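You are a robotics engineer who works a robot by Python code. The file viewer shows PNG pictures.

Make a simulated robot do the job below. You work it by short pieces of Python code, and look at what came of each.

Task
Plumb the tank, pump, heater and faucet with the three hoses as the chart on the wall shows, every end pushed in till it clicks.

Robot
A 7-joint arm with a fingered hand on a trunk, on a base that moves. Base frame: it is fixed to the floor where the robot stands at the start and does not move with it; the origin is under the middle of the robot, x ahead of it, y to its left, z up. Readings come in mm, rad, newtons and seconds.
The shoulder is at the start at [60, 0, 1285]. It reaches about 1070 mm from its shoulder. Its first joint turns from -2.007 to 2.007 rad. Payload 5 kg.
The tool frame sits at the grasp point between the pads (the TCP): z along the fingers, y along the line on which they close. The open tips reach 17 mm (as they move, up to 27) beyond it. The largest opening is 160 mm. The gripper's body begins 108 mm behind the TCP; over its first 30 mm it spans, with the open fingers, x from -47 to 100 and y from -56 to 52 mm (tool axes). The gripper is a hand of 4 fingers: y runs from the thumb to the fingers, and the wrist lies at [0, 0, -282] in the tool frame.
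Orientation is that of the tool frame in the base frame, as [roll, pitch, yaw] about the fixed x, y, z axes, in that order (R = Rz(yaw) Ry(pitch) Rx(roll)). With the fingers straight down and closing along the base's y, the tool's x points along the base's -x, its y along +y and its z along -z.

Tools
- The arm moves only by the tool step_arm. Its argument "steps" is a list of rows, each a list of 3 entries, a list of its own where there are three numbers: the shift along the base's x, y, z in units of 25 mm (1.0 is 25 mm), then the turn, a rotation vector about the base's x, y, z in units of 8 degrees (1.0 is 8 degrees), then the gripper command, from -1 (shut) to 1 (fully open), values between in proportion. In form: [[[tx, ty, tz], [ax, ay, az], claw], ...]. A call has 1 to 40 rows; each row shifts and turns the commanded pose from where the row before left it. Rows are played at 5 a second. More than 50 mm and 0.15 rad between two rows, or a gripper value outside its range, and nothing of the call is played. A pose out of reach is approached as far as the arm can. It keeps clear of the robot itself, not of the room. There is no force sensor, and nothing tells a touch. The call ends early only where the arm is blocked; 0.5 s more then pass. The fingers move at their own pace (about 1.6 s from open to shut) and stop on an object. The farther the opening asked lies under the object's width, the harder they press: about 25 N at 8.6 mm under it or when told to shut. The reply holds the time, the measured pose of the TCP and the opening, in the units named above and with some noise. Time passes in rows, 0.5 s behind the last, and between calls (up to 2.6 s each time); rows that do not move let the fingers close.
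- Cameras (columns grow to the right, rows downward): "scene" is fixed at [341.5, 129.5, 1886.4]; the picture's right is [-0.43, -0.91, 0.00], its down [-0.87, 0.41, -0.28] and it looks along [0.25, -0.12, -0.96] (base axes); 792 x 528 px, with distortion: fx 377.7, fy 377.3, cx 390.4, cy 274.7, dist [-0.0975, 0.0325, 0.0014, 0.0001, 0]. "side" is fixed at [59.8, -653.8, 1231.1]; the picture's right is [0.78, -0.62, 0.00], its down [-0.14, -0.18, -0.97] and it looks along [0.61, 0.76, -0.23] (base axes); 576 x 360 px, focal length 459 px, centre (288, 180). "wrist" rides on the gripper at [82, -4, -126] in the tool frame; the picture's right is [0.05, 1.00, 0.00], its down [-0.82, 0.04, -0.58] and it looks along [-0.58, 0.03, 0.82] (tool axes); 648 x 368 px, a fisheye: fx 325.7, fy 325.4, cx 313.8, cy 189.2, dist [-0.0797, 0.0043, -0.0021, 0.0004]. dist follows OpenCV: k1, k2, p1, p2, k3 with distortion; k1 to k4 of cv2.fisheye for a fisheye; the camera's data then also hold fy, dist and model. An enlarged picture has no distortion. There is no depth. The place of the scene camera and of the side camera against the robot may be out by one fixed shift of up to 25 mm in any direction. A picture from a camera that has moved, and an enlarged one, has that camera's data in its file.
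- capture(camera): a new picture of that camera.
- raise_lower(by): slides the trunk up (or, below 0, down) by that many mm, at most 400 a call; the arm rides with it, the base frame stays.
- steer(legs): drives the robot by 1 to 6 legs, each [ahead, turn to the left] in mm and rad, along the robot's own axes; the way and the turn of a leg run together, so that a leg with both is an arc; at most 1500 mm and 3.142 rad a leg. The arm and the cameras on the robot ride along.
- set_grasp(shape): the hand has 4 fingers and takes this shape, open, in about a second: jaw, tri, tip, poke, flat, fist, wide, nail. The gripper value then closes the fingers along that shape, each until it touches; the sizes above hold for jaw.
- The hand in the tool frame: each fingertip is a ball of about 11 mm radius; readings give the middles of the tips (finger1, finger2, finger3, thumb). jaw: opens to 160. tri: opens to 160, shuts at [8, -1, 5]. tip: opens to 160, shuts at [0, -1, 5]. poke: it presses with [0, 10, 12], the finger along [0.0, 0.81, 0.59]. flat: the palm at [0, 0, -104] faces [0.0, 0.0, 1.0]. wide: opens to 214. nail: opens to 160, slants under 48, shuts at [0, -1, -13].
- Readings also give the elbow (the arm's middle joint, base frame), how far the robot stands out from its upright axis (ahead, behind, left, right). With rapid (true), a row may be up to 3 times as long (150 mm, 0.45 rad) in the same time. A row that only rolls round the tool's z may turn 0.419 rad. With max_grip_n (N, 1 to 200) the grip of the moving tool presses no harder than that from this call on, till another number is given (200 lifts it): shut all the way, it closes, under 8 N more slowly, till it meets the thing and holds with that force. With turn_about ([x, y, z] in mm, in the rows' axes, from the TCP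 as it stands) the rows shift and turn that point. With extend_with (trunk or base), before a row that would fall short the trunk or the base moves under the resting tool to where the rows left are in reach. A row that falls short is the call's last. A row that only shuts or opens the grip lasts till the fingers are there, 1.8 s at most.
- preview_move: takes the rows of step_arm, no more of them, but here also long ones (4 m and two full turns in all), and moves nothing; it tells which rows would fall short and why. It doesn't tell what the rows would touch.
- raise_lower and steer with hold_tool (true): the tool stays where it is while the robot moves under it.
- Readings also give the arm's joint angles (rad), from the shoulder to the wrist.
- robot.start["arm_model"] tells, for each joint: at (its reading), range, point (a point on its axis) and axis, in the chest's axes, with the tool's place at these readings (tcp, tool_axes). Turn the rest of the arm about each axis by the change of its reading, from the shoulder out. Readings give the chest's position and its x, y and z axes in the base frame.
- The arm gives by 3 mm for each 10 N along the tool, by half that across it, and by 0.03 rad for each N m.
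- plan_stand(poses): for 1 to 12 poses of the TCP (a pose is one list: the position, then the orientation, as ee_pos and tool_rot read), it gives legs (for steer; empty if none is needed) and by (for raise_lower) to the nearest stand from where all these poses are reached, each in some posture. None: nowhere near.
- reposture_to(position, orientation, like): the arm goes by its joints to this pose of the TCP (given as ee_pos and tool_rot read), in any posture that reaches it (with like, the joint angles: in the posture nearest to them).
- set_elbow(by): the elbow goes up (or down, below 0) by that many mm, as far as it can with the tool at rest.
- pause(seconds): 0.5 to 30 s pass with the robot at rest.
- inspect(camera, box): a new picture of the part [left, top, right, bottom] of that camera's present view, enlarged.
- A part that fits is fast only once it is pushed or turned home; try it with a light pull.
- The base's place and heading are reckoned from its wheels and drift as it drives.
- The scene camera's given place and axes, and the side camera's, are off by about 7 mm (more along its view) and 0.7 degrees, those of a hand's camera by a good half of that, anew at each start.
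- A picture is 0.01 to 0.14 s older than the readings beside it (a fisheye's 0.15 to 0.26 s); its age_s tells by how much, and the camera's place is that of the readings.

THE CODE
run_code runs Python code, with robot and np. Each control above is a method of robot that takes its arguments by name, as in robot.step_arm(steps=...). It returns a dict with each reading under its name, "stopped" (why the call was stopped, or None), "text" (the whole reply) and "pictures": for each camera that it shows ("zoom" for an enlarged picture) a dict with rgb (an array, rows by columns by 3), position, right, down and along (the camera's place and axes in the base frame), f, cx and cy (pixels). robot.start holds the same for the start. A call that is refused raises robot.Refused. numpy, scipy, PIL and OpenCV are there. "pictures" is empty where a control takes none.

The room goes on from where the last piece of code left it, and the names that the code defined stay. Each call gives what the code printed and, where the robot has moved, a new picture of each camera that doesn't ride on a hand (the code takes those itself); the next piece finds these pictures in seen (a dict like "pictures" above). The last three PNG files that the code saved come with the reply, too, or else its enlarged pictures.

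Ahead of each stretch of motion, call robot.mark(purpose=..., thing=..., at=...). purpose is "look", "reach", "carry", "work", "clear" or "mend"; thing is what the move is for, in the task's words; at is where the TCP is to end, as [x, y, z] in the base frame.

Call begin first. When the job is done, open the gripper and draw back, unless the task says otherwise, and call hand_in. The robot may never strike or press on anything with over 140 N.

Request:
begin()

```text
The code runs in /workdir/runs/start0.
time_s: 0.0
ee_pos: [449.9, -263.0, 1252.8]
tool_rot: [3.141, 0.001, 3.141]
gripper_width: 160.2
shape: jaw
fingertips: [[30.9, 89.8, 7.6], [0.1, 89.4, 6.8], [-30.0, 89.8, 6.9], [0.1, -92.2, 3.9]]
joint angles: [1.203, 0.187, 0.681, 1.845, -0.513, 1.363, -2.435]
elbow: [118.6, -84.6, 1659.3]
trunk travel left (down, up): [-894.0, 96.0]
robot x, y, heading: [2.1, 0.7, -0.002]
stands out: [518.0, 302.0, 345.0, 372.0]
chest position: [-0.1, 0.1, 1284.3]
chest axes: [[1.0, 0.0, 0.0], [0.0, 1.0, 0.0], [0.0, 0.0, 1.0]]
at 0 s; pictures: scene, side
```

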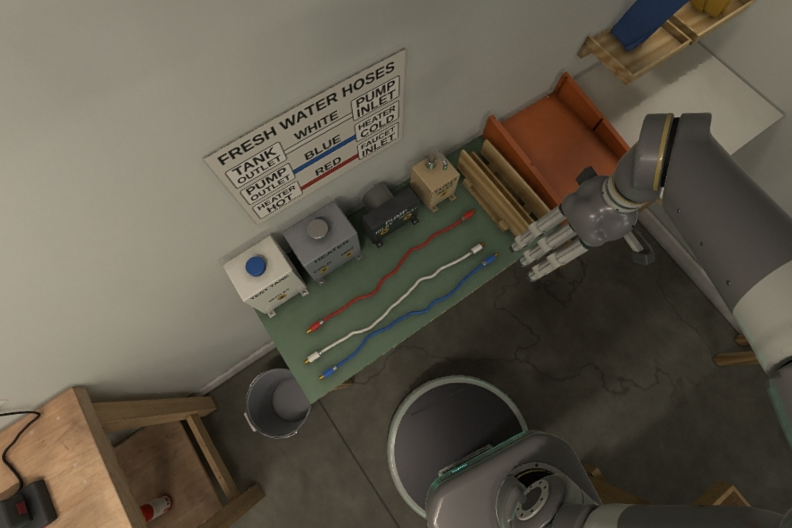

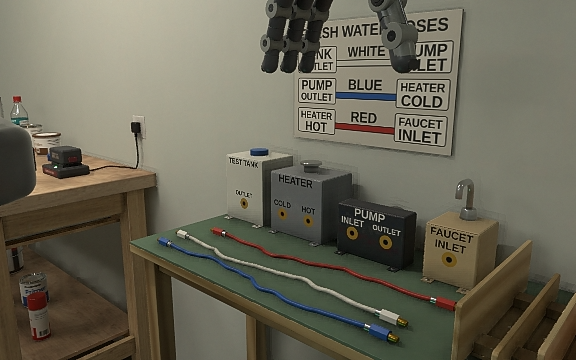

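```python
print(robot.start.keys())
print(robot.start['arm_model'])
for k,v in robot.start['pictures'].items():
    print(k,{a:b for a,b in v.items() if a!='rgb'})
from PIL import Image
def save(p,name):
    Image.fromarray(p['rgb']).save(name)
Z={}
Z['a']=robot.inspect(camera='scene',box=[200,130,520,420])['pictures']['zoom']
Z['b']=robot.inspect(camera='side',box=[210,130,530,330])['pictures']['zoom']
Z['w']=robot.capture(camera='wrist')['pictures']['wrist']
for k in Z: 
    save(Z[k],k+'.png'); print(k,Z[k]['rgb'].shape,{a:b for a,b in Z[k].items() if a!='rgb'})
```

```text
dict_keys(['stopped', 'text', 'time_s', 'ee_pos', 'tool_rot', 'gripper_width', 'shape', 'fingertips', 'joint angles', 'elbow', 'trunk travel left (down, up)', 'robot x, y, heading', 'stands out', 'chest position', 'chest axes', 'pictures', 'arm_model'])
{'at': [1.20271, 0.18623, 0.67998, 1.84551, -0.5133, 1.36258, -2.43456], 'range': [[-1.95477, 1.95477], [-0.31416, 2.70526], [-2.56563, 2.56563], [0.03491, 2.56563], [-2.86234, 2.86234], [-2.86234, 2.86234], [-3.00197, 3.00197]], 'point': [[60.0, 0.0, -99.9], [60.0, 0.0, 0.1], [67.7, -20.0, 114.1], [119.8, -86.1, 374.6], [233.6, -150.9, 359.5], [450.5, -263.6, 251.2], [450.5, -263.6, 181.2]], 'axis': [[0.0, 0.0, -1.0], [0.933, 0.3599, 0.0], [0.0666, -0.1728, 0.9827], [0.5031, 0.8564, 0.1165], [0.8113, -0.4215, -0.4051], [0.6586, 0.562, -0.5004], [-0.0001, -0.0002, -1.0]], 'slides': [False, False, False, False, False, False, False], 'tcp': [450.5, -263.6, -30.6], 'tool_axes': [[-1.0, 0.0005, 0.0001], [0.0005, 1.0, -0.0002], [-0.0001, -0.0002, -1.0]]}
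scene {'position': array([ 341.5,  129.5, 1886.4]), 'right': array([-0.4252, -0.9051,  0.    ]), 'down': array([-0.8688,  0.4082, -0.2801]), 'along': array([ 0.2536, -0.1191, -0.96  ]), 'f': 377.7, 'cx': 390.4, 'cy': 274.7, 'fy': 377.3, 'dist': array([-0.0975,  0.0325,  0.0014,  0.0001,  0.    ]), 'model': 'radial', 'age_s': 0.098}
wrist {'position': array([ 369.3, -268.2, 1378.2]), 'right': array([-5.140e-02,  9.987e-01,  1.000e-04]), 'down': array([0.8164, 0.042 , 0.576 ]), 'along': array([ 0.5753,  0.0297, -0.8175]), 'f': 325.7, 'cx': 313.8, 'cy': 189.2, 'fy': 325.4, 'dist': array([-0.0797,  0.0043, -0.0021,  0.0004]), 'model': 'fisheye', 'age_s': 0.173}
side {'position': array([  59.8, -653.8, 1231.1]), 'right': array([ 0.7824, -0.6227,  0.    ]), 'down': array([-0.1413, -0.1776, -0.9739]), 'along': array([ 0.6065,  0.762 , -0.227 ]), 'f': 459.0, 'cx': 288.0, 'cy': 180.0, 'age_s': 0.071}
a (524, 792, 3) {'position': array([ 341.5,  129.5, 1886.4]), 'right': array([-0.4252, -0.9051,  0.    ]), 'down': array([-0.8688,  0.4082, -0.2801]), 'along': array([ 0.2536, -0.1191, -0.96  ]), 'f': 656.7, 'cx': 452.3, 'cy': 261.9, 'age_s': 0.098}
b (360, 576, 3) {'position': array([  59.8, -653.8, 1231.1]), 'right': array([ 0.7824, -0.6227,  0.    ]), 'down': array([-0.1413, -0.1776, -0.9739]), 'along': array([ 0.6065,  0.762 , -0.227 ]), 'f': 826.1, 'cx': 140.4, 'cy': 90.0, 'age_s': 0.071}
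w (368, 648, 3) {'position': array([ 369.3, -268.2, 1378.2]), 'right': array([-5.140e-02,  9.987e-01,  1.000e-04]), 'down': array([0.8164, 0.042 , 0.576 ]), 'along': array([ 0.5753,  0.0297, -0.8175]), 'f': 325.7, 'cx': 313.8, 'cy': 189.2, 'fy': 325.4, 'dist': array([-0.0797,  0.0043, -0.0021,  0.0004]), 'model': 'fisheye', 'age_s': 0.173}
at 0 s; pictures: a.png, b.png, w.png
```

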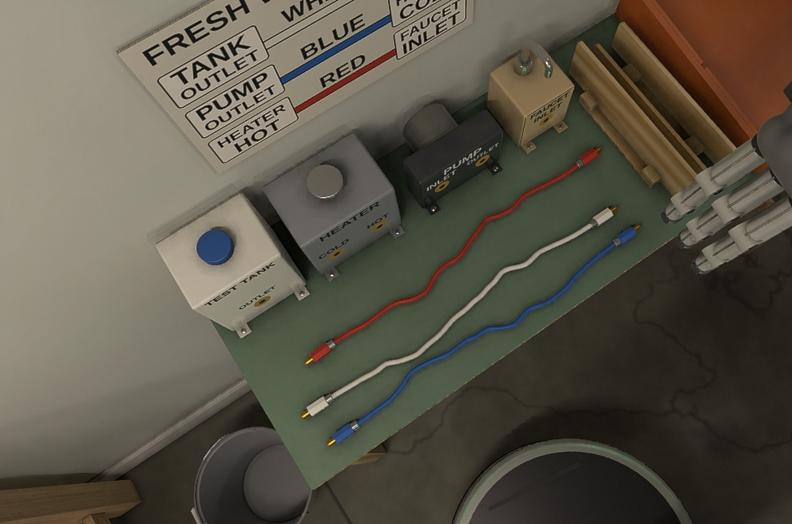

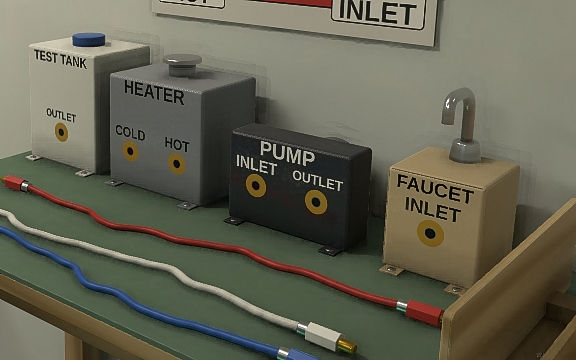

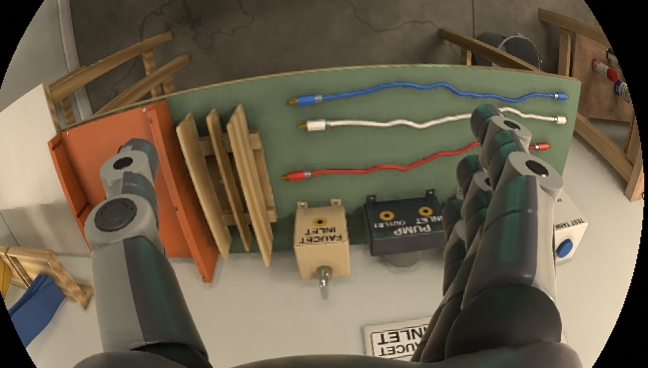

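```python
import cv2
def zoom(cam,box,name):
    p=robot.inspect(camera=cam,box=box)['pictures']['zoom']; Z[name]=p; save(p,name+'.png'); print(name,p['rgb'].shape,p['f'],p['cx'],p['cy']); return p
zoom('scene',[190,40,420,230],'chart')
zoom('scene',[280,305,400,395],'sL')
zoom('scene',[420,195,520,275],'sR')
```

```text
chart (524, 792, 3) 966.4 628.4 638.4
sL (524, 792, 3) 2147.8 687.8 -172.5
sR (524, 792, 3) 2428.6 -122.6 521.9
at 0 s; pictures: chart.png, sL.png, sR.png
```

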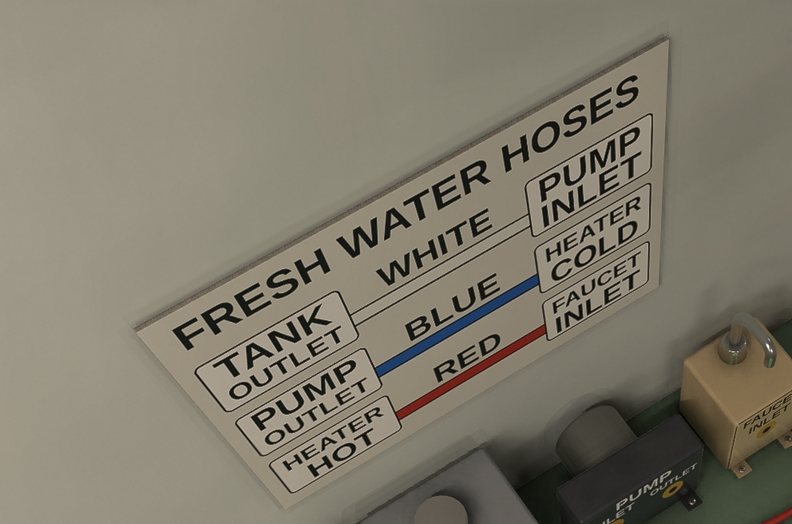

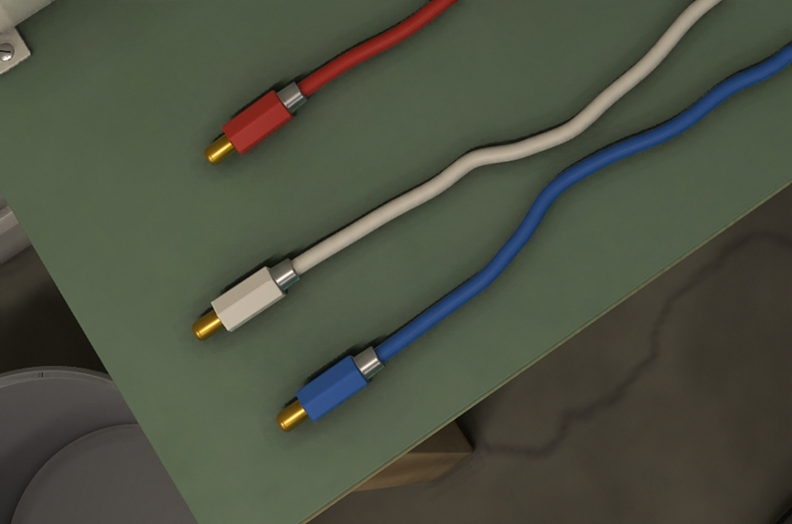

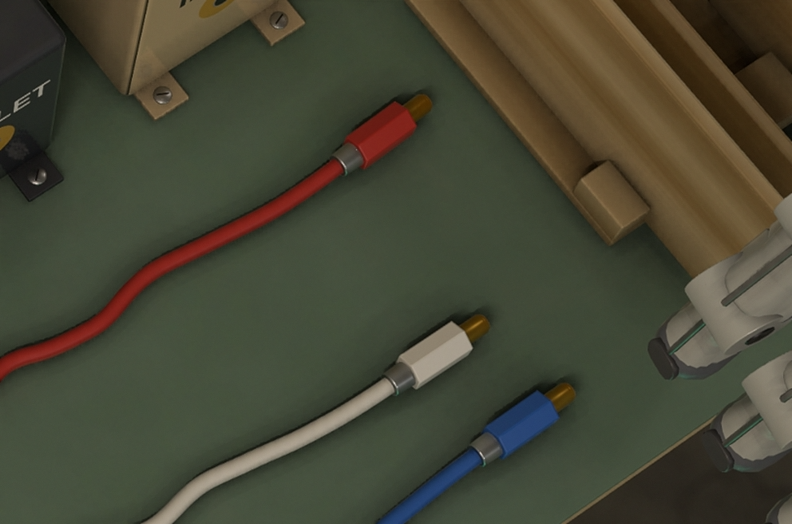

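```python
zoom('side',[145,205,250,270],'dL')
zoom('side',[350,280,470,355],'dR')
zoom('wrist',[260,80,380,200],'wR')
```

```text
dL (360, 576, 3) 2517.7 784.5 -135.4
dR (360, 576, 3) 2203.0 -297.6 -480.0
wR (648, 648, 3) 1648.2 289.2 591.5
at 0 s; pictures: dL.png, dR.png, wR.png
```

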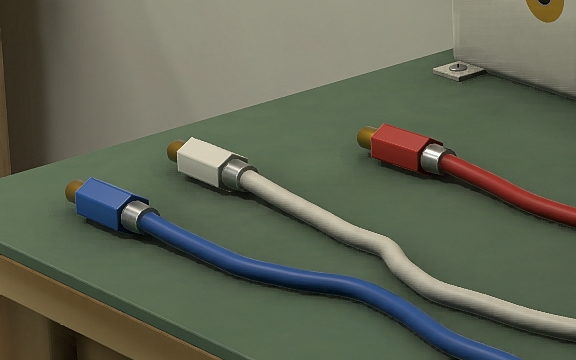

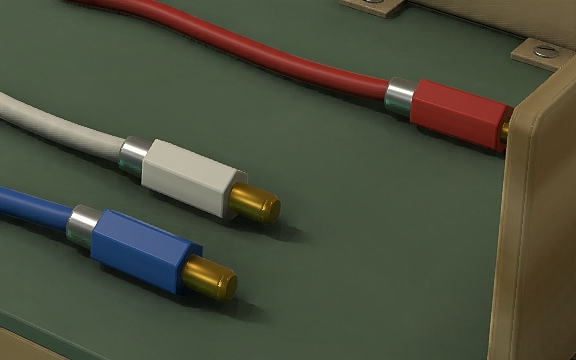

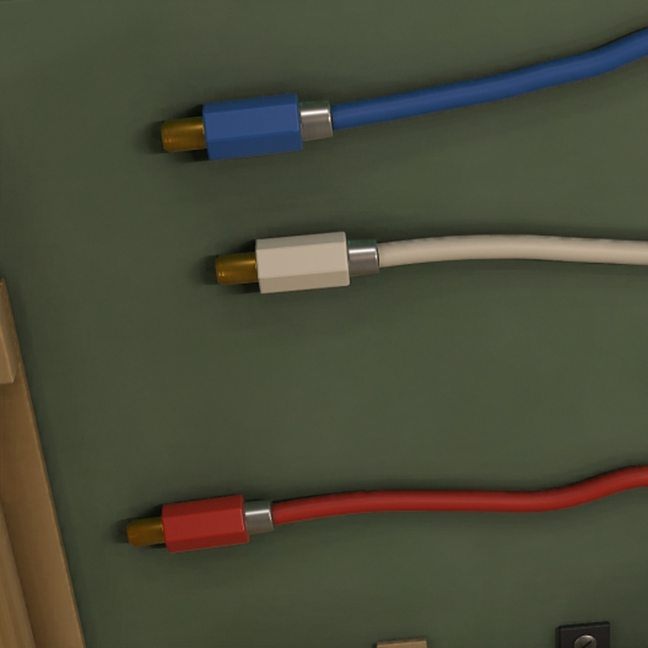

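```python
print({a:b for a,b in Z['wR'].items() if a!='rgb'})
zoom('scene',[250,235,370,325],'sP1')
zoom('scene',[360,165,480,255],'sP2')
zoom('wrist',[290,180,450,280],'wP2')
```

```text
{'position': array([ 369.3, -268.2, 1378.2]), 'right': array([-5.140e-02,  9.987e-01,  1.000e-04]), 'down': array([0.8164, 0.042 , 0.576 ]), 'along': array([ 0.5753,  0.0297, -0.8175]), 'f': 1648.2, 'cx': 289.2, 'cy': 591.5, 'age_s': 0.173}
sP1 (524, 792, 3) 2164.9 862.8 231.5
sP2 (524, 792, 3) 2156.4 223.9 636.4
wP2 (648, 648, 3) 1189.8 89.7 155.8
at 0 s; pictures: sP1.png, sP2.png, wP2.png
```

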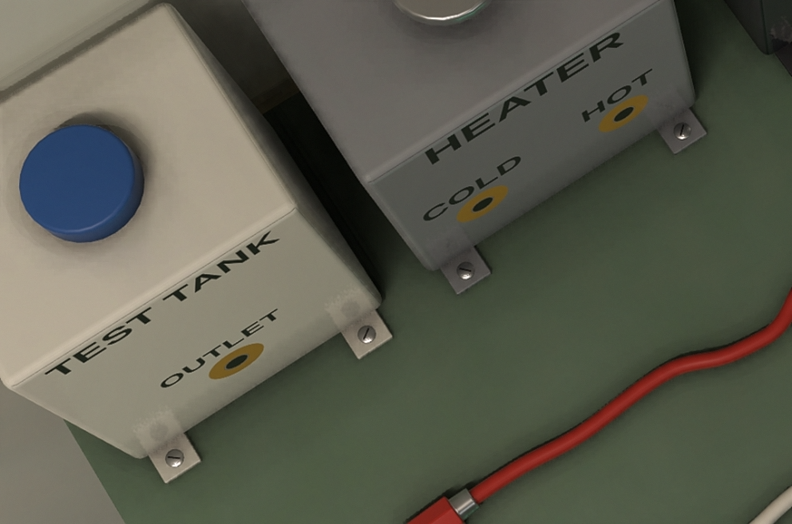

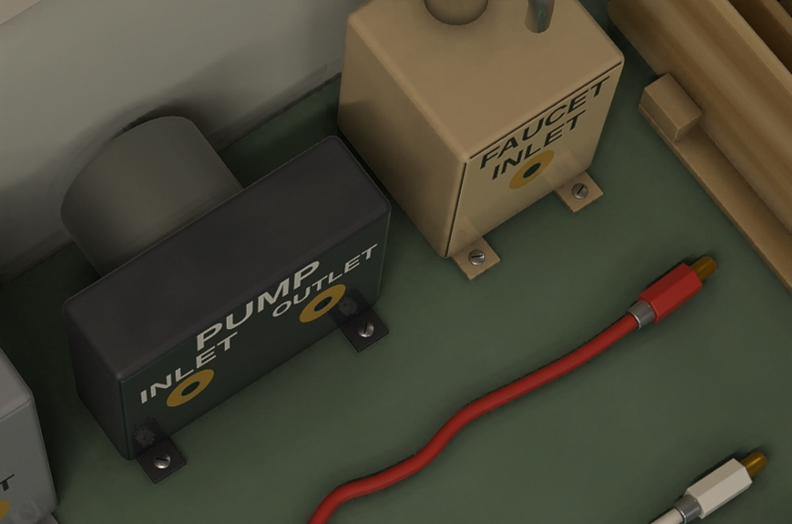

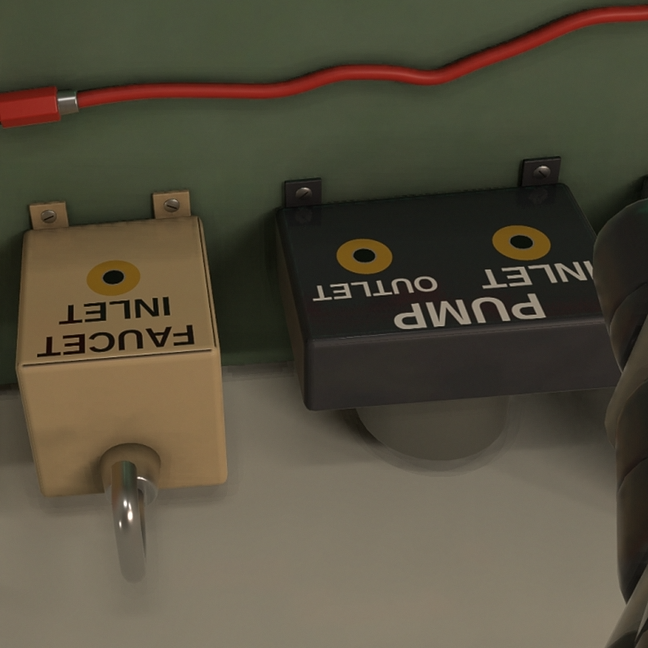

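```python
zoom('side',[222,170,338,250],'dP1')
zoom('side',[330,200,480,295],'dP2')
zoom('wrist',[500,70,600,170],'wL')
```

```text
dP1 (360, 576, 3) 2065.3 324.0 45.0
dP2 (360, 576, 3) 1739.2 -155.4 -75.8
wL (648, 648, 3) 720.9 -481.0 583.9
at 0 s; pictures: dP1.png, dP2.png, wL.png
```

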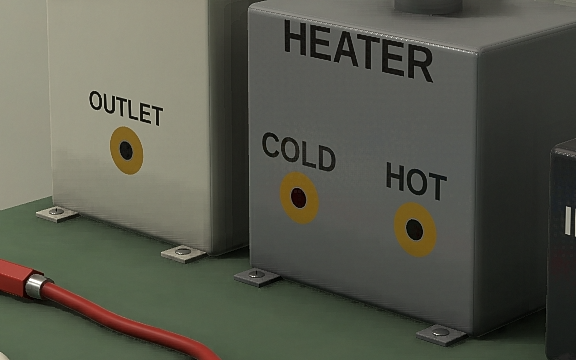

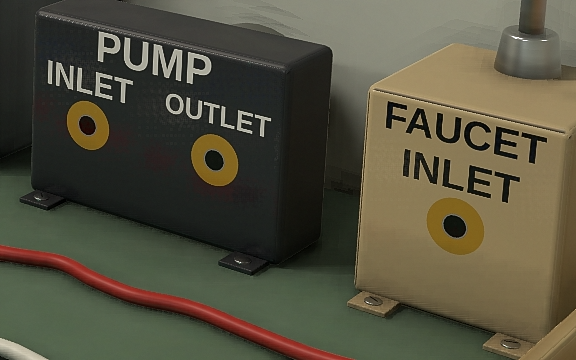

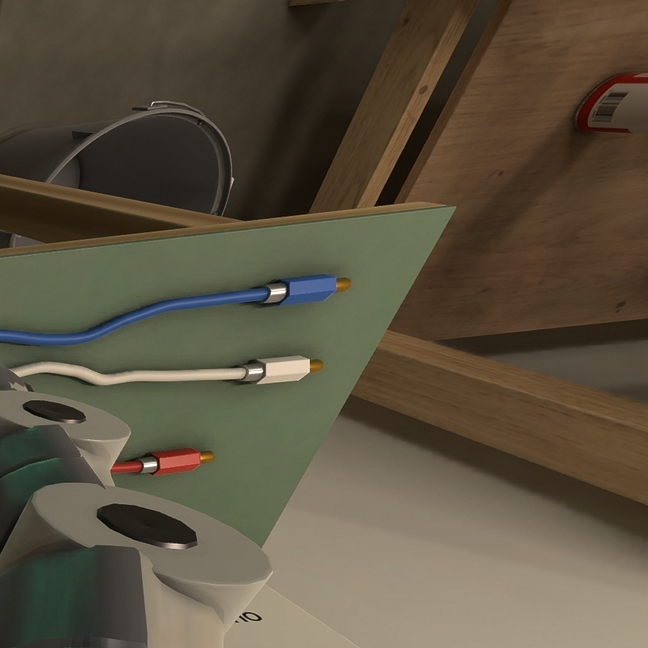

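```python
from scipy.spatial.transform import Rotation as Rot
from scipy.optimize import least_squares
np.set_printoptions(precision=2,suppress=True,linewidth=150)
obs={
'tank':[('sP1',236,361),('dP1',126,150.5)],
'cold':[('sP1',482,204),('dP1',298.5,197.5)],
'hot':[('sP1',623,114),('dP1',414.5,229.5)],
'pin':[('sP2',189.5,388),('dP2',87.5,125.5),('wP2',521.5,242.5)],
'pout':[('sP2',322.5,303),('dP2',214.5,160),('wP2',364,255.5)],
'fau':[('sP2',531.5,171.5),('dP2',455,226.5),('wP2',113.5,277)],
's1':[('sP1',174.5,458),('dP1',56,211)],
's2':[('sP1',367,334),('dP1',183,251)],
's3':[('sP1',465,271),('dP1',257,274)],
's4':[('sP1',682,131),('dP1',441,332)],
's5':[('sP2',162,462),('dP2',41,197),('wP2',542,172)],
's6':[('sP2',366,329),('dP2',242,260),('wP2',304,192)],
's7':[('sP2',476,257),('dP2',373,300),('wP2',172,205)],
's8':[('sP2',580,191),('dP2',511,342),('wP2',49,216)],
'rLt':[('sL',209,156),('wL',214,456.5)],
'wLt':[('sL',196,332),('wL',323,365)],
'bLt':[('sL',281,423),('wL',350,284)],
'rRt':[('sR',430,101),('wR',127,532)],
'wRt':[('sR',488,321),('wR',215,269),('dR',274,210)],
'bRt':[('sR',574,391),('wR',161,135.5),('dR',231,287)],
'rLf':[('sL',291.5,97),('dL',434,158),('wL',150,465)],
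'wLf':[('sL',285,274),('dL',235,175),('wL',254,372)],
'bLf':[('sL',369,362),('dL',136,217),('wL',276,292.5)],
'rRf':[('sR',347,158),('dR',401,96),('wR',259,516)],
'wRf':[('sR',400,376.5),('dR',135,156),('wR',364,256.5)],
'bRf':[('sR',487,448),('dR',84,226),('wR',316,120)],
}
def camR(p): return np.stack([p['right'],p['down'],p['along']],1)
def ray(p,u,v):
    d=camR(p)@np.array([(u-p['cx'])/p['f'],(v-p['cy'])/p['f'],1]); return np.array(p['position'],float),d/np.linalg.norm(d)
def tri(rs):
    A=np.zeros((3,3));b=np.zeros(3)
    for o,d in rs:
        M=np.eye(3)-np.outer(d,d);A+=M;b+=M@o
    X=np.linalg.solve(A,b)
    return X,[np.linalg.norm(np.cross(X-o,d)) for o,d in rs]
P0={}
for k,o in obs.items():
    X,e=tri([ray(Z[n],u,v) for n,u,v in o]);P0[k]=X;print(k,X,np.array(e))
keys=list(obs)
def unpack(x):
    return {'s':(x[0:3]+x[18:21],x[3:6]),'d':(x[6:9]+x[18:21],x[9:12]),'w':(x[12:15],x[15:18])},x[21:].reshape(-1,3)
def res(x):
    C,X=unpack(x);r=[]
    for k,Xk in zip(keys,X):
        for n,u,v in obs[k]:
            p=Z[n];dt,dr=C[n[0]]
            q=(Rot.from_rotvec(dr).as_matrix()@camR(p)).T@(Xk-p['position']-dt)
            r+=[(q[0]/q[2]*p['f']+p['cx']-u)/1.0,(q[1]/q[2]*p['f']+p['cy']-v)/1.0]
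    r+=list(x[0:3]/5)+list(x[3:6]/0.008)+list(x[6:9]/5)+list(x[9:12]/0.008)+list(x[12:15]/3)+list(x[15:18]/0.005)+list(x[18:21]/12)
    zs=[X[keys.index('s%d'%i)][2] for i in range(1,9)];r+=list((np.array(zs)-np.mean(zs))/0.5)
    zs=[X[i][2] for i,k in enumerate(keys) if k[-1] in 'tf' and len(k)==3 and k[1] in 'LR'];r+=list((np.array(zs)-np.mean(zs))/0.7)
    return np.array(r)
x0=np.r_[np.zeros(21),np.array([P0[k] for k in keys]).ravel()]
s=least_squares(res,x0);C,X=unpack(s.x);print(C,np.sqrt(np.mean(s.fun**2)))
P1=dict(zip(keys,X))
for k in keys: print(k,P1[k])
```

```text
tank [669.43 296.02 907.53] [2.71 2.71]
cold [690.88 164.04 907.84] [2.32 2.32]
hot [703.61  85.89 907.85] [2.05 2.05]
pin [727.68 -31.41 910.93] [ 6.76  3.89 10.22]
pout [ 739.98 -109.44  911.62] [6.19 4.11 9.79]
fau [ 760.1  -235.62  912.  ] [6.2  4.44 9.91]
s1 [652.62 347.02 862.35] [3. 3.]
s2 [669.94 241.4  862.27] [2.63 2.63]
s3 [679.3  186.14 862.05] [2.8 2.8]
s4 [699.63  60.78 862.24] [2.07 2.07]
s5 [715.58  -9.44 865.03] [ 7.51  3.69 10.84]
s6 [ 735.61 -134.04  865.81] [6.09 4.2  9.8 ]
s7 [ 747.66 -203.72  866.14] [6.05 4.28 9.78]
s8 [ 758.08 -269.97  866.89] [6.08 4.22 9.66]
rLt [569.27 274.5  871.97] [9.77 9.77]
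wLt [497.21 310.68 870.2 ] [10.19 10.19]
bLt [443.41 290.84 870.29] [10.59 10.59]
rRt [ 679.9  -304.76  897.04] [5.81 5.81]
wRt [ 585.69 -281.87  870.66] [ 7.21 10.63  4.3 ]
bRt [ 541.42 -300.17  870.05] [ 8.03 11.09  3.93]
rLf [577.8  230.87 868.5 ] [ 7.97  3.87 11.64]
wLf [502.95 265.64 867.66] [ 8.56  3.95 12.29]
bLf [449.81 246.05 867.52] [ 8.86  3.7  12.32]
rRf [ 681.13 -262.86  870.94] [ 5.9   5.12 10.17]
wRf [ 578.69 -233.22  870.53] [ 6.73  5.06 10.77]
bRf [ 533.76 -251.7   870.25] [ 7.4   4.86 11.22]
{'s': (array([11.84, -1.66,  5.53]), array([ 0.01, -0.01, -0.  ])), 'd': (array([13.23,  0.24,  2.18]), array([0., 0., 0.])), 'w': (array([-0.72,  0.04, -0.22]), array([0.01, 0.  , 0.  ]))} 0.5691835302394695
tank [689.65 306.21 907.09]
cold [710.83 172.69 907.26]
hot [723.43  93.75 907.13]
pin [742.61 -24.56 907.02]
pout [ 755.   -103.62  907.23]
fau [ 775.07 -231.5   907.05]
s1 [673.17 358.51 861.13]
s2 [690.28 251.49 861.07]
s3 [699.46 195.54 860.96]
s4 [719.62  68.86 860.94]
s5 [730.26  -2.1  860.94]
s6 [ 750.44 -128.28  861.  ]
s7 [ 762.46 -198.84  861.03]
s8 [ 772.97 -265.9   861.31]
rLt [581.55 286.52 866.74]
wLt [508.05 322.37 866.49]
bLt [453.33 301.99 866.48]
rRt [ 703.71 -307.38  866.5 ]
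wRt [ 597.54 -277.86  866.86]
bRt [ 552.76 -296.29  866.79]
rLf [590.53 240.28 866.67]
wLf [514.63 274.87 866.59]
bLf [460.91 254.71 866.77]
rRf [ 694.29 -258.67  866.38]
wRf [ 590.49 -228.62  866.77]
bRf [ 544.99 -247.26  866.99]
at 0 s; pictures: none, as the robot has not moved
```

```python
zoom('side',[250,0,430,90],'h1')
zoom('scene',[500,160,680,290],'h2')
zoom('side',[400,165,540,305],'h3')
```

```text
h1 (360, 576, 3) 1468.7 121.6 576.0
h2 (524, 792, 3) 1434.7 -396.7 463.8
h3 (360, 576, 3) 1180.2 -164.6 38.6
at 0 s; pictures: h1.png, h2.png, h3.png
```

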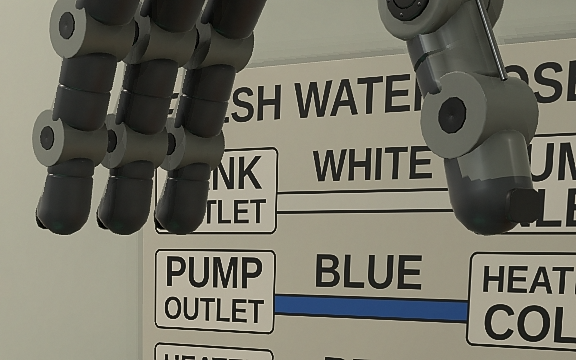

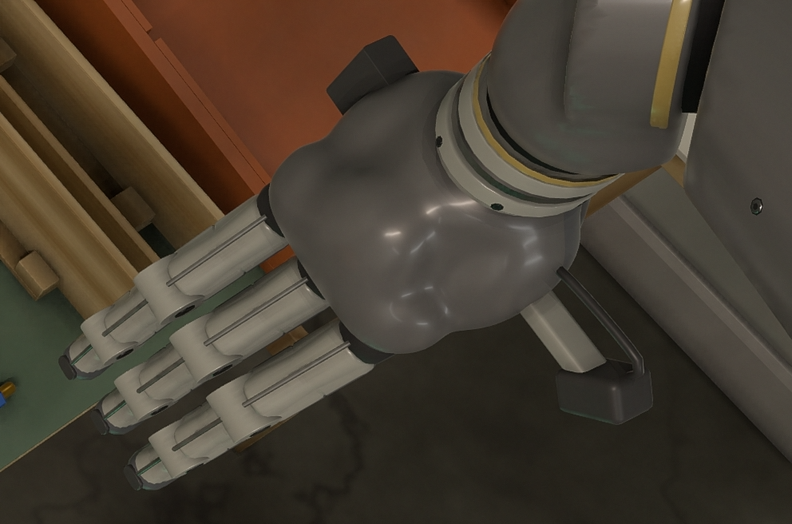

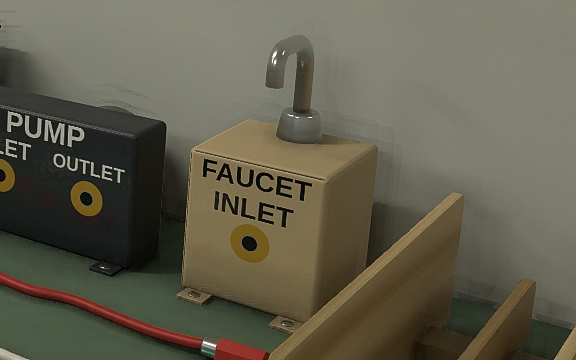

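```python
CAL={'scene':C['s'],'side':C['d']}
def corr(p,cam):
    q=dict(p);dt,dr=CAL[cam];R=Rot.from_rotvec(dr).as_matrix()@camR(p)
    q['position']=np.array(p['position'])+dt;q['right'],q['down'],q['along']=R.T;return q
def corrw(p):
    q=dict(p);dt,dr=C['w'];R=Rot.from_rotvec(dr).as_matrix()@camR(p)
    q['position']=np.array(p['position'])+dt;q['right'],q['down'],q['along']=R.T;return q
al=np.deg2rad(9.03);N=np.array([np.cos(al),np.sin(al),0]);T=np.array([-np.sin(al),np.cos(al),0]);UP=np.array([0,0,1.])
B=np.stack([N,T,UP],1)
def uv(X): return B.T@np.array(X)
def xyz(U): return B@np.array(U,float)
def hit(p,u,v,ax,val):
    o,d=ray(p,u,v);o=uv(o);d=uv(d);return o+d*(val-o[ax])/d[ax]
for k in keys: print(k,uv(P1[k]))
b=corr(Z['b'],'side');h3=corr(Z['h3'],'side');a=corr(Z['a'],'scene');sP2=corr(Z['sP2'],'scene');sR=corr(Z['sR'],'scene')
for nm,px in dict(tankTL=(29,45),tankTR=(94,55),heatTL=(110,72),heatTR=(200,92),pumpTL=(232,130),pumpTR=(349,157),fauTL=(389,166),fauTR=(484,189),fauBL=(383,262)).items(): print(nm,hit(b,*px,0,729.2))
print('spout tip',uv(tri([ray(h3,274,87),ray(a,549,76)])[0]), 'spout top',hit(h3,293,37,1,-350))
print('rack top far',tri([ray(h3,459,194),ray(a,578,42)]),uv(tri([ray(h3,459,194),ray(a,578,42)])[0]))
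for px in [(610,243),(650,210),(408,0)]: print('rack foot',hit(sR,*px,2,860))
for px in [(312,489),(690,232),(212,322),(610,20)]: print('table',hit(a,*px,2,857.5))
w=corrw(Z['w'])
zoom('wrist',[160,80,320,280],'wrack')
```

```text
tank [729.16 194.18 907.09]
cold [729.12  58.99 907.26]
hot [729.17 -20.96 907.13]
pin [ 729.55 -140.81  907.02]
pout [ 729.38 -220.84  907.23]
fau [ 729.13 -350.27  907.05]
s1 [721.1  248.41 861.13]
s2 [721.19 140.03 861.07]
s3 [721.48  83.34 860.96]
s4 [721.51 -44.94 860.94]
s5 [ 720.88 -116.69  860.94]
s6 [ 721.   -244.47  861.  ]
s7 [ 721.8  -316.04  861.03]
s8 [ 721.66 -383.92  861.31]
rLt [619.31 191.69 866.74]
wLt [552.35 238.64 866.49]
bLt [495.11 227.1  866.48]
rRt [ 646.75 -414.02  866.5 ]
wRt [ 546.52 -368.2   866.86]
bRt [ 499.41 -379.37  866.79]
rLf [620.93 144.62 866.67]
wLf [551.39 190.69 866.59]
bLf [495.17 179.22 866.77]
rRf [ 645.09 -364.44  866.38]
wRf [ 547.29 -318.46  866.77]
bRf [ 499.42 -329.73  866.99]
tankTL [ 729.2   258.46 1025.83]
tankTR [ 729.2   124.17 1027.95]
heatTL [ 729.2    94.44 1008.85]
heatTR [ 729.2   -57.02 1005.47]
pumpTL [ 729.2  -105.47  967.3 ]
pumpTR [ 729.2  -257.32  966.66]
fauTL [ 729.2  -302.28  966.72]
fauTR [ 729.2  -397.84  965.25]
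fauBL [ 729.2  -302.89  861.67]
spout tip [ 745.92 -351.54 1016.69] spout top [ 776.28 -350.   1046.34]
rack top far (array([ 860.26, -329.66,  951.91]), [np.float64(0.43289817380102913), np.float64(0.43289817380095846)]) [ 797.86 -460.6   951.91]
rack foot [ 545.81 -440.26  860.  ]
rack foot [ 548.08 -465.63  860.  ]
rack foot [ 695.76 -440.71  860.  ]
table [454.3  281.98 857.5 ]
table [ 445.88 -443.6   857.5 ]
table [763.23 284.12 857.5 ]
table [ 844.18 -589.91  857.5 ]
wrack (648, 648, 3) 908.2 565.7 356.5
at 0 s; pictures: wrack.png
```

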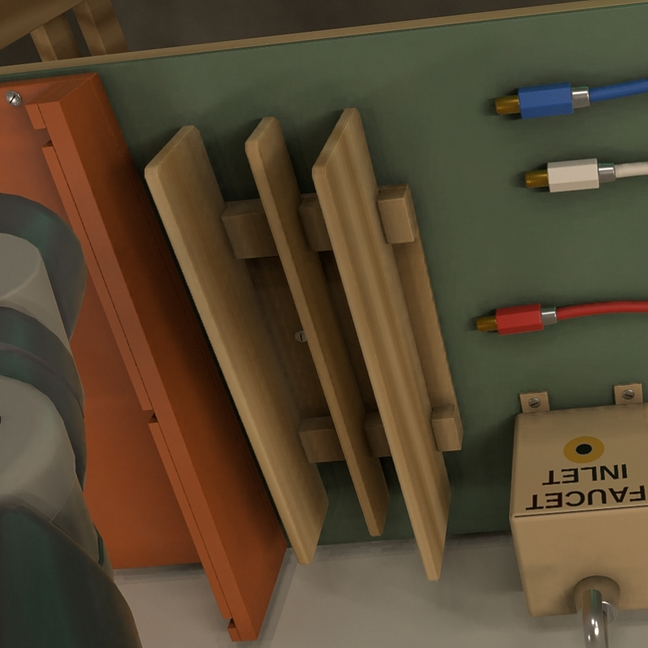

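```python
AM=robot.start['arm_model'];q0=np.array(AM['at']);RG=np.array(AM['range']);PT=np.array(AM['point']);AX=np.array(AM['axis']);AX/=np.linalg.norm(AX,axis=1)[:,None]
R0=np.array(AM['tool_axes']).T
def fk(q,chest=np.array([0,0,1284.3])):
    R=np.eye(3);t=np.zeros(3);pts=[]
    for i in range(7):
        pts.append(R@PT[i]+t+chest)
        Ri=Rot.from_rotvec(AX[i]*(q[i]-q0[i])).as_matrix()
        t=t+R@(PT[i]-Ri@PT[i]);R=R@Ri
    return R@np.array(AM['tcp'])+t+chest,R@R0,pts
def ik(p,R,qs,w=0.02):
    def f(q):
        a,b,_=fk(q);return np.r_[(a-p)/100,Rot.from_matrix(b@R.T).as_rotvec()*3,w*(q[:4]-qs[:4]),w*0.1*(q[4:]-qs[4:])]
    lo=RG[:,0].copy();hi=RG[:,1].copy();lo[6]=-9;hi[6]=9
    s=least_squares(f,np.clip(qs,lo+1e-3,hi-1e-3),bounds=(lo,hi));return s.x,np.linalg.norm(s.fun[:6])
def toolR(psi,th,rev=False):
    # psi: heading of plug nose in bench frame (deg), th: lean of hand toward the hose
    a=np.deg2rad(psi)+al;d=np.array([np.cos(a),np.sin(a),0]);th=np.deg2rad(th)
    z=d*np.sin(th)-UP*np.cos(th);x=-d*np.cos(th)-UP*np.sin(th)
    if rev:x=-x
    return np.stack([x,np.cross(z,x),z],1)
q=np.array(robot.start['joint angles'])
for rev in (False,True):
  print('rev',rev)
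  for nm,U,psi in [('rL',(620,160,868),90),('bL',(495,195,868),90),('tank',(709,194,907),0),('hot',(709,-21,907),0),('pout',(709,-221,907),0),('fau',(709,-350,907),0),('rR',(645,-380,868),-90),('bR',(499,-345,868),-90)]:
    s,e=ik(xyz(U),toolR(psi,35,rev),q);print(nm,s,round(e,3),fk(s)[2][3])
```

```text
rev False
rL [ 0.35  1.24  0.7   1.64 -0.28  0.57 -3.37] 0.0 [ 421.76 -106.18 1379.78]
bL [ 0.41  1.17  0.72  2.04 -0.36  0.22 -3.08] 0.0 [ 407.57 -122.48 1408.62]
tank [ 0.07  1.17  0.8   1.79  1.27 -0.91 -2.57] 0.0 [ 428.46    1.73 1408.79]
hot [ 0.46  1.08  0.71  1.93  0.96 -0.61 -2.69] 0.0 [ 389.17 -135.46 1441.05]
pout [ 0.72  1.06  0.59  1.78  0.85 -0.22 -3.04] 0.0 [ 340.12 -217.74 1443.66]
fau [ 0.84  1.13  0.55  1.55 -0.5   0.12 -1.99] 0.0 [ 318.12 -257.77 1419.18]
rR [ 0.58  1.28  0.61  1.39  1.86 -1.22 -2.14] 0.0 [ 389.7  -189.53 1365.71]
bR [ 0.74  1.11  0.59  1.93  1.62 -1.19 -1.77] 0.0 [ 341.95 -225.74 1428.58]
rev True
rL [ 0.34  1.24  0.69  1.64 -0.24  0.57 -0.25] 0.0 [ 422.08 -102.11 1382.95]
bL [ 0.37  1.14  0.68  2.04 -0.12  0.21 -0.16] 0.0 [ 408.32 -110.15 1417.73]
tank [ 0.07  1.18  0.8   1.79  1.27 -0.92  0.57] 0.0 [ 428.73    0.96 1408.01]
hot [ 0.47  1.08  0.72  1.93  0.96 -0.62  0.44] 0.0 [ 388.97 -138.13 1439.12]
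pout [ 0.74  1.08  0.62  1.78  0.91 -0.24  0.03] 0.0 [ 337.28 -224.27 1439.52]
fau [0.79 1.11 0.48 1.55 0.03 0.11 0.67] 0.0 [ 326.32 -245.1  1426.68]
rR [ 0.58  1.28  0.61  1.39 -1.95  1.22 -2.81] 0.0 [ 389.92 -189.04 1366.  ]
bR [ 0.74  1.11  0.59  1.93 -2.18  1.2  -2.42] 0.0 [ 341.47 -226.76 1427.91]
at 0 s; pictures: none, as the robot has not moved
```

```python
robot.mark(purpose='reach',thing='red hose, left end',at=[round(float(c)) for c in xyz((620,160,872))])
r=robot.set_grasp(shape='tip');print(r['text'])
Z['w1']=robot.capture(camera='wrist')['pictures']['wrist'];save(Z['w1'],'w1.png')
zoom('side',[220,0,460,120],'h1')
zoom('scene',[470,130,700,300],'h2')
```

```text
time_s: 0.9
ee_pos: [449.9, -263.0, 1252.8]
tool_rot: [3.141, 0.001, 3.141]
gripper_width: 160.2
shape: tip
fingertips: [[30.3, 124.1, -14.2], [0.1, 89.4, 6.8], [-29.9, 123.9, -14.2], [0.4, -93.1, 4.1]]
joint angles: [1.203, 0.187, 0.681, 1.845, -0.513, 1.363, -2.435]
elbow: [118.6, -84.6, 1659.3]
trunk travel left (down, up): [-894.0, 96.0]
robot x, y, heading: [2.1, 0.7, -0.002]
stands out: [518.0, 302.0, 345.0, 372.0]
chest position: [-0.0, 0.1, 1284.3]
chest axes: [[1.0, 0.0, 0.0], [0.0, 1.0, 0.0], [0.0, 0.0, 1.0]]
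h1 (360, 576, 3) 1101.5 163.2 432.0
h2 (524, 792, 3) 1089.0 -196.1 447.6
at 1 s; pictures: scene, side, w1.png, h1.png, h2.png
```

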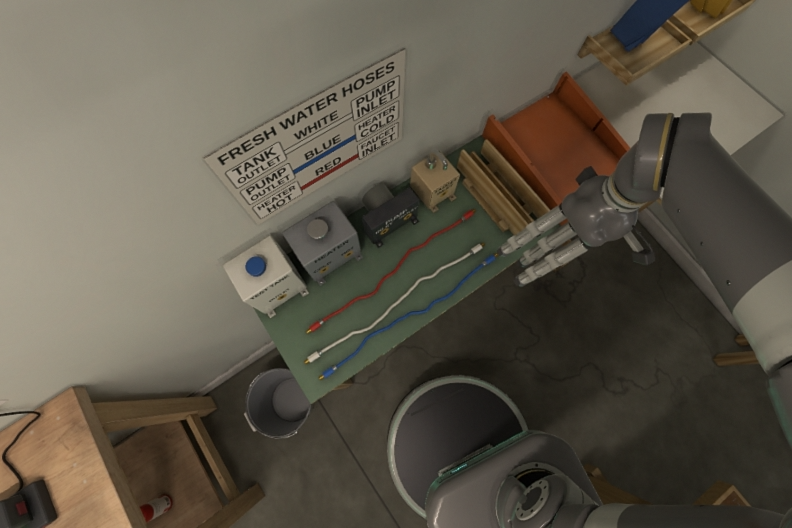

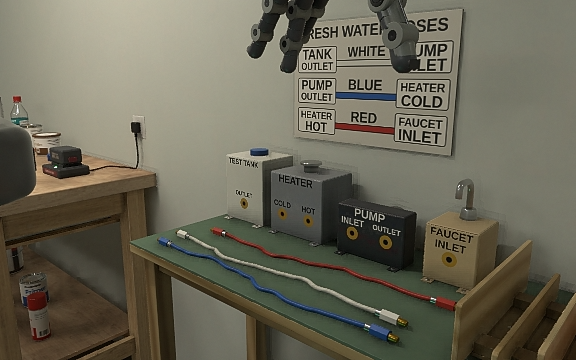

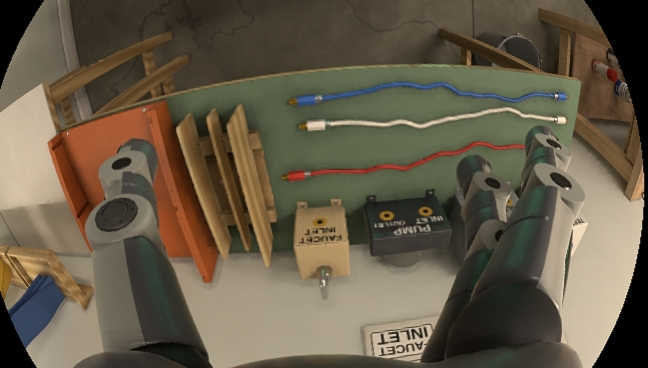

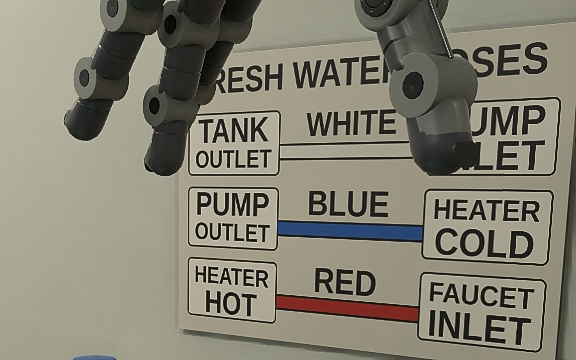

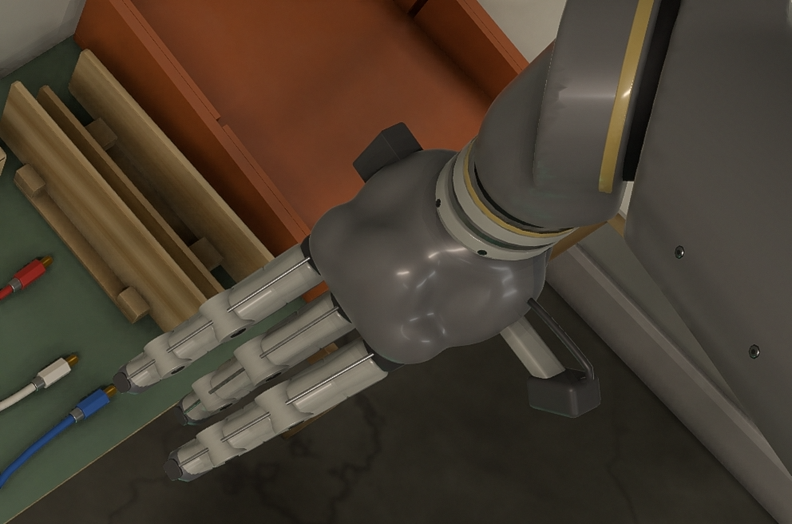

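```python
def toolR(psi,th,rev=False,roll=0):
    a=np.deg2rad(psi)+al;d=np.array([np.cos(a),np.sin(a),0]);th=np.deg2rad(th)
    z=d*np.sin(th)-UP*np.cos(th);x=-d*np.cos(th)-UP*np.sin(th)
    if rev:x=-x
    R=np.stack([x,np.cross(z,x),z],1)
    # roll>0 lifts the finger (+y) side
    ax=np.cross(R[:,1],UP)
    return Rot.from_rotvec(ax*np.deg2rad(roll)).as_matrix()@R
def sols(p,R,q3,dz=0):
    ch=np.array([0,0,1284.3+dz]);W=p-R[:,2]*281.8
    def f(x): return fk(np.r_[x[0],x[1],q3,x[2],0,0,0],ch)[2][5]-W
    s=least_squares(f,[0.4,1.0,1.8]);qa=np.r_[s.x[0],s.x[1],q3,s.x[2]]
    out=[]
    for sg in (1,-1):
        best=None
        for q5 in (-2,0,2):
            s2=least_squares(lambda x:(fk(np.r_[qa,x],ch)[1]-R).ravel(),[q5,sg*1.0,0],bounds=([-9,min(0,sg*3),-9],[9,max(0,sg*3),9]))
            if s2.cost<1e-6: best=s2.x;break
        if best is not None: out.append((best+np.pi)%(2*np.pi)-np.pi)
    return qa,out
KP=[('rL pick',(620,154,868),90,False,4),('bL pick',(495,190,868),90,False,4),('tank std',(707,194,907),0,False,10),('cold std',(707,59,907),0,False,25),('hot std',(707,-21,907),0,False,10),
('rR pick',(645,-376,868),-90,True,4),('bR pick',(499,-342,868),-90,True,4),('pin rev',(707,-141,907),0,True,20),('pout rev',(707,-221,907),0,True,25),('fau rev',(707,-350,907),0,True,35)]
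for dz in (0,-200):
  for q3 in (-0.6,0,0.6):
    print('dz',dz,'q3',q3)
    for nm,U,psi,rev,ro in KP:
        qa,o=sols(xyz(U),toolR(psi,43,rev,ro),q3,dz);print('  %-9s'%nm,qa,*o)
```

```text
dz 0 q3 -0.6
  rL pick   [-0.54  1.27 -0.6   1.55] [1.09 1.56 1.67] [-1.13 -1.56 -0.55]
  bL pick   [-0.72  1.17 -0.6   1.97] [1.27 1.52 1.43] [-0.99 -1.52 -0.82]
  tank std  [-1.03  1.09 -0.6   1.91] [2.7  0.58 2.56] [-0.14 -0.58 -0.29]
  cold std  [-0.66  1.11 -0.6   1.98] [2.22 1.12 2.56] [-0.32 -1.12  0.02]
  hot std   [-0.59  1.07 -0.6   1.99] [2.3  0.92 2.36] [-0.35 -0.92 -0.29]
  rR pick   [-0.26  1.33 -0.6   1.34] [-0.5   0.64 -3.1 ] [ 2.97 -0.64  0.36]
  bR pick   [-0.39  1.18 -0.6   1.89] [-0.95  0.31 -2.42] [ 2.35 -0.31  0.87]
  pin rev   [-0.56  1.1  -0.6   1.98] [ 2.84  0.66 -1.44] [ 0.04 -0.66  2.04]
  pout rev  [-0.42  1.13 -0.6   1.93] [ 2.81  0.7  -1.57] [ 0.03 -0.7   1.93]
  fau rev   [-0.21  1.2  -0.6   1.8 ] [ 2.82  0.74 -1.81] [ 0.06 -0.74  1.71]
dz 0 q3 0
  rL pick   [-0.11  1.14  0.    1.55] [0.76 1.06 1.98] [-1.81 -1.06 -0.6 ]
  bL pick   [-0.17  1.01  0.    1.97] [1.11 0.9  1.66] [-1.55 -0.9  -1.  ]
  tank std  [-0.51  0.95  0.    1.91] [-3.04  0.57  1.58] [ 0.4  -0.57 -1.27]
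  cold std  [-0.12  0.97  0.    1.98] [2.37 0.79 2.11] [-0.36 -0.79 -0.63]
  hot std   [-0.05  0.93  0.    1.99] [2.59 0.65 1.78] [-0.21 -0.65 -1.03]
  rR pick   [0.13 1.22 0.   1.34] [-1.42  0.95 -2.75] [ 2.22 -0.95  0.89]
  bR pick   [0.14 1.03 0.   1.89] [-1.78  0.85 -2.21] [ 1.8  -0.85  1.37]
  pin rev   [-0.02  0.95  0.    1.98] [-3.04  0.7  -2.32] [ 0.46 -0.7   1.18]
  pout rev  [0.11 0.98 0.   1.93] [-3.12  0.72 -2.42] [ 0.39 -0.72  1.09]
  fau rev   [0.3  1.05 0.   1.8 ] [ 3.08  0.74 -2.61] [ 0.32 -0.74  0.92]
dz 0 q3 0.6
  rL pick   [0.33 1.27 0.6  1.55] [0.05 0.75 2.55] [-2.7  -0.75 -0.21]
  bL pick   [0.38 1.17 0.6  1.97] [0.4  0.41 2.36] [-2.53 -0.41 -0.57]
  tank std  [0.01 1.09 0.6  1.91] [-2.79  0.79  0.75] [ 0.77 -0.79 -1.97]
  cold std  [0.42 1.11 0.6  1.98] [2.81 0.56 1.34] [-0.05 -0.56 -1.52]
  hot std   [0.48 1.07 0.6  1.99] [3.13 0.57 0.85] [ 0.28 -0.57 -2.  ]
  rR pick   [0.51 1.33 0.6  1.34] [-2.1   1.4  -2.84] [ 1.84 -1.4   1.1 ]
  bR pick   [0.67 1.18 0.6  1.89] [-2.29  1.44 -2.49] [ 1.68 -1.44  1.48]
  pin rev   [0.51 1.1  0.6  1.98] [-2.9   0.93 -3.07] [ 0.73 -0.93  0.56]
  pout rev  [0.64 1.12 0.6  1.93] [-2.96  0.9   3.1 ] [ 0.66 -0.9   0.43]
  fau rev   [0.8 1.2 0.6 1.8] [-3.06  0.87  2.92] [ 0.54 -0.87  0.23]
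dz -200 q3 -0.6
  rL pick   [-0.55  0.83 -0.6   1.69] [0.78 1.59 1.88] [-1.42 -1.59 -0.32]
  bL pick   [-0.69  0.61 -0.6   2.12] [0.9  1.38 1.81] [-1.46 -1.38 -0.55]
  tank std  [-3.15 -2.44 -0.6   2.01] [ 2.45  2.34 -1.77] [ 1.04 -2.34  3.11]
  cold std  [-0.63  0.57 -0.6   2.1 ] [1.88 0.75 2.87] [-0.87 -0.75  0.12]
  hot std   [-0.57  0.53 -0.6   2.09] [1.88 0.54 2.75] [-0.98 -0.54 -0.11]
  rR pick   [-0.27  0.93 -0.6   1.5 ] [-0.64  0.83  2.97] [ 2.94 -0.83  0.26]
  bR pick   [-0.36  0.65 -0.6   2.04] [-0.99  0.62 -2.86] [ 2.47 -0.62  0.6 ]
  pin rev   [-0.54  0.56 -0.6   2.09] [ 2.79  0.26 -1.49] [-0.22 -0.26  1.79]
  pout rev  [-0.4   0.6  -0.6   2.05] [ 2.68  0.32 -1.54] [-0.3  -0.32  1.76]
  fau rev   [-0.19  0.7  -0.6   1.94] [ 2.63  0.43 -1.74] [-0.3  -0.43  1.62]
dz -200 q3 0
  rL pick   [-0.11  0.73  0.    1.69] [0.56 1.24 2.18] [-1.9  -1.24 -0.28]
  bL pick   [-0.17  0.52  0.    2.12] [0.78 1.05 2.05] [-1.8  -1.05 -0.53]
  tank std  [-0.51  0.5   0.    2.01] [-2.45  0.2   1.16] [ 0.79 -0.2  -1.88]
  cold std  [-0.12  0.49  0.    2.1 ] [2.03 0.48 2.67] [-0.87 -0.48 -0.22]
  hot std   [-0.05  0.46  0.    2.09] [2.15 0.29 2.44] [-0.84 -0.29 -0.55]
  rR pick   [0.13 0.83 0.   1.5 ] [-1.29  1.08 -3.06] [ 2.43 -1.08  0.66]
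  bR pick   [0.14 0.56 0.   2.04] [-1.46  0.92 -2.7 ] [ 2.16 -0.92  0.93]
  pin rev   [-0.02  0.48  0.    2.09] [-2.61  0.32 -2.59] [ 0.69 -0.32  0.72]
  pout rev  [0.11 0.51 0.   2.05] [-2.8   0.33 -2.56] [ 0.51 -0.33  0.75]
  fau rev   [0.3  0.61 0.   1.94] [-3.    0.39 -2.63] [ 0.34 -0.39  0.71]
dz -200 q3 0.6
  rL pick   [0.33 0.83 0.6  1.69] [0.16 1.   2.56] [-2.45 -1.   -0.05]
  bL pick   [0.35 0.61 0.6  2.12] [0.51 0.79 2.38] [-2.23 -0.79 -0.35]
  tank std  [-0.01  0.59  0.6   2.01] [-2.14  0.46  0.52] [ 1.24 -0.46 -2.39]
  cold std  [0.4  0.57 0.6  2.1 ] [2.53 0.25 2.11] [-0.49 -0.25 -0.9 ]
  hot std   [0.46 0.53 0.6  2.09] [-2.97  0.16  1.18] [ 0.25 -0.16 -1.88]
  rR pick   [0.52 0.93 0.6  1.5 ] [-1.82  1.44 -3.06] [ 2.15 -1.44  0.91]
  bR pick   [0.65 0.65 0.6  2.04] [-1.81  1.27 -2.72] [ 2.04 -1.27  1.12]
  pin rev   [0.49 0.56 0.6  2.09] [-2.34  0.54  3.12] [ 1.08 -0.54  0.26]
  pout rev  [0.62 0.6  0.6  2.05] [-2.44  0.53  3.05] [ 0.97 -0.53  0.18]
  fau rev   [0.78 0.7  0.6  1.94] [-2.62  0.56  2.91] [ 0.81 -0.56  0.05]
at 1 s; pictures: none, as the robot has not moved
```

```python
wR=corrw(Z['wR']);sL=corr(Z['sL'],'scene')
for nm,pts in dict(white=[(215,269),(256.5,240),(260.5,293),(346,232),(349.5,286),(379,256),(238,253),(240,285)],red=[(127,532),(162,506),(167,552),(244,495),(249,542),(273,514)],blue=[(161,136),(203,104),(208,160),(298,95),(303,150),(333,118)]).items():
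    print(nm,[hit(wR,*p,2,866.7)[:2] for p in pts])
print([hit(sL,*p,2,866.7)[:2] for p in [(195,333),(211,302),(229,332),(266,267),(284,296),(296,268)]])
def rpy(R): return Rot.from_matrix(R).as_euler('xyz')
Rt=toolR(-90,43,True,4);pt=xyz((600,-340,1050))
qa,o=sols(pt,Rt,0.15);qt=np.r_[qa,o[1]];print(qt)
q=np.array(r['joint angles'])
for s_ in np.linspace(0,1,11):
    p,R,pts=fk(q+(qt-q)*s_);print(round(s_,1),uv(p),uv(p+R@[30,124,-14]),uv(p+R@[0,-93,4]),uv(pts[5]),uv(pts[3]))
```

```text
white [array([ 546.49, -368.07]), array([ 537.78, -353.13]), array([ 556.75, -354.  ]), array([ 538.17, -323.54]), array([ 557.44, -324.01]), array([ 547.77, -313.37]), array([ 541.67, -359.75]), array([ 553.12, -360.49])]
red [array([ 646.58, -414.06]), array([ 636.77, -399.52]), array([ 656.99, -400.68]), array([ 635.34, -369.14]), array([ 655.89, -369.77]), array([ 644.63, -359.55])]
blue [array([ 499.66, -379.17]), array([ 490.9 , -364.54]), array([ 509.06, -365.39]), array([ 491.26, -334.6 ]), array([ 509.05, -334.82]), array([ 499.73, -324.37])]
[array([552.49, 239.23]), array([560.43, 225.79]), array([543.88, 225.88]), array([559.62, 196.12]), array([543.39, 196.09]), array([551.22, 184.7 ])]
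[ 0.2   0.77  0.15  1.71  2.27 -1.11  0.88]
0.0 [ 403.91 -330.77 1253.64] [ 393.71 -203.61 1267.75] [ 389.34 -422.62 1249.56] [ 403.8  -331.05 1535.44] [ 104.86 -104.1  1658.83]
0.1 [ 495.45 -311.17 1241.68] [ 518.75 -188.11 1269.72] [ 456.78 -393.67 1222.62] [ 426.56 -328.27 1514.39] [ 119.47 -121.23 1651.98]
0.2 [ 579.83 -298.33 1241.76] [ 634.67 -195.64 1295.8 ] [ 521.9  -359.03 1201.44] [ 450.68 -322.2  1491.08] [ 137.64 -135.69 1643.78]
0.3 [ 651.35 -297.3  1246.07] [ 726.46 -233.78 1328.52] [ 585.19 -323.76 1186.18] [ 475.53 -312.54 1465.76] [ 158.88 -146.91 1634.27]
0.4 [ 705.65 -308.85 1245.83] [ 782.81 -298.2  1347.84] [ 646.02 -294.4  1175.83] [ 500.41 -299.11 1438.7 ] [ 182.61 -154.41 1623.52]
0.5 [ 739.57 -329.38 1234.2 ] [ 797.99 -373.16 1339.75] [ 701.39 -277.31 1167.14] [ 524.64 -281.9  1410.17] [ 208.2  -157.81 1611.56]
0.6 [ 751.2  -352.22 1208.36] [ 772.82 -437.34 1301.95] [ 745.7  -276.13 1155.01] [ 547.53 -261.03 1380.45] [ 234.95 -156.83 1598.47]
0.7 [ 740.2  -369.73 1170.32] [ 714.79 -471.94 1243.67] [ 771.69 -289.63 1134.86] [ 568.45 -236.76 1349.85] [ 262.14 -151.32 1584.3 ]
0.8 [ 708.28 -375.5  1126.03] [ 636.66 -467.12 1180.32] [ 772.69 -311.47 1105.62] [ 586.85 -209.47 1318.65] [ 289.02 -141.24 1569.13]
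0.9 [ 659.48 -365.76 1083.43] [ 553.43 -424.01 1126.23] [ 745.48 -332.23 1071.43] [ 602.27 -179.63 1287.13] [ 314.87 -126.67 1553.01]
1.0 [ 599.97 -339.97 1049.99] [ 478.41 -352.36 1089.26] [ 692.54 -342.69 1040.58] [ 614.37 -147.79 1255.59] [ 338.97 -107.81 1536.03]
at 1 s; pictures: none, as the robot has not moved
```

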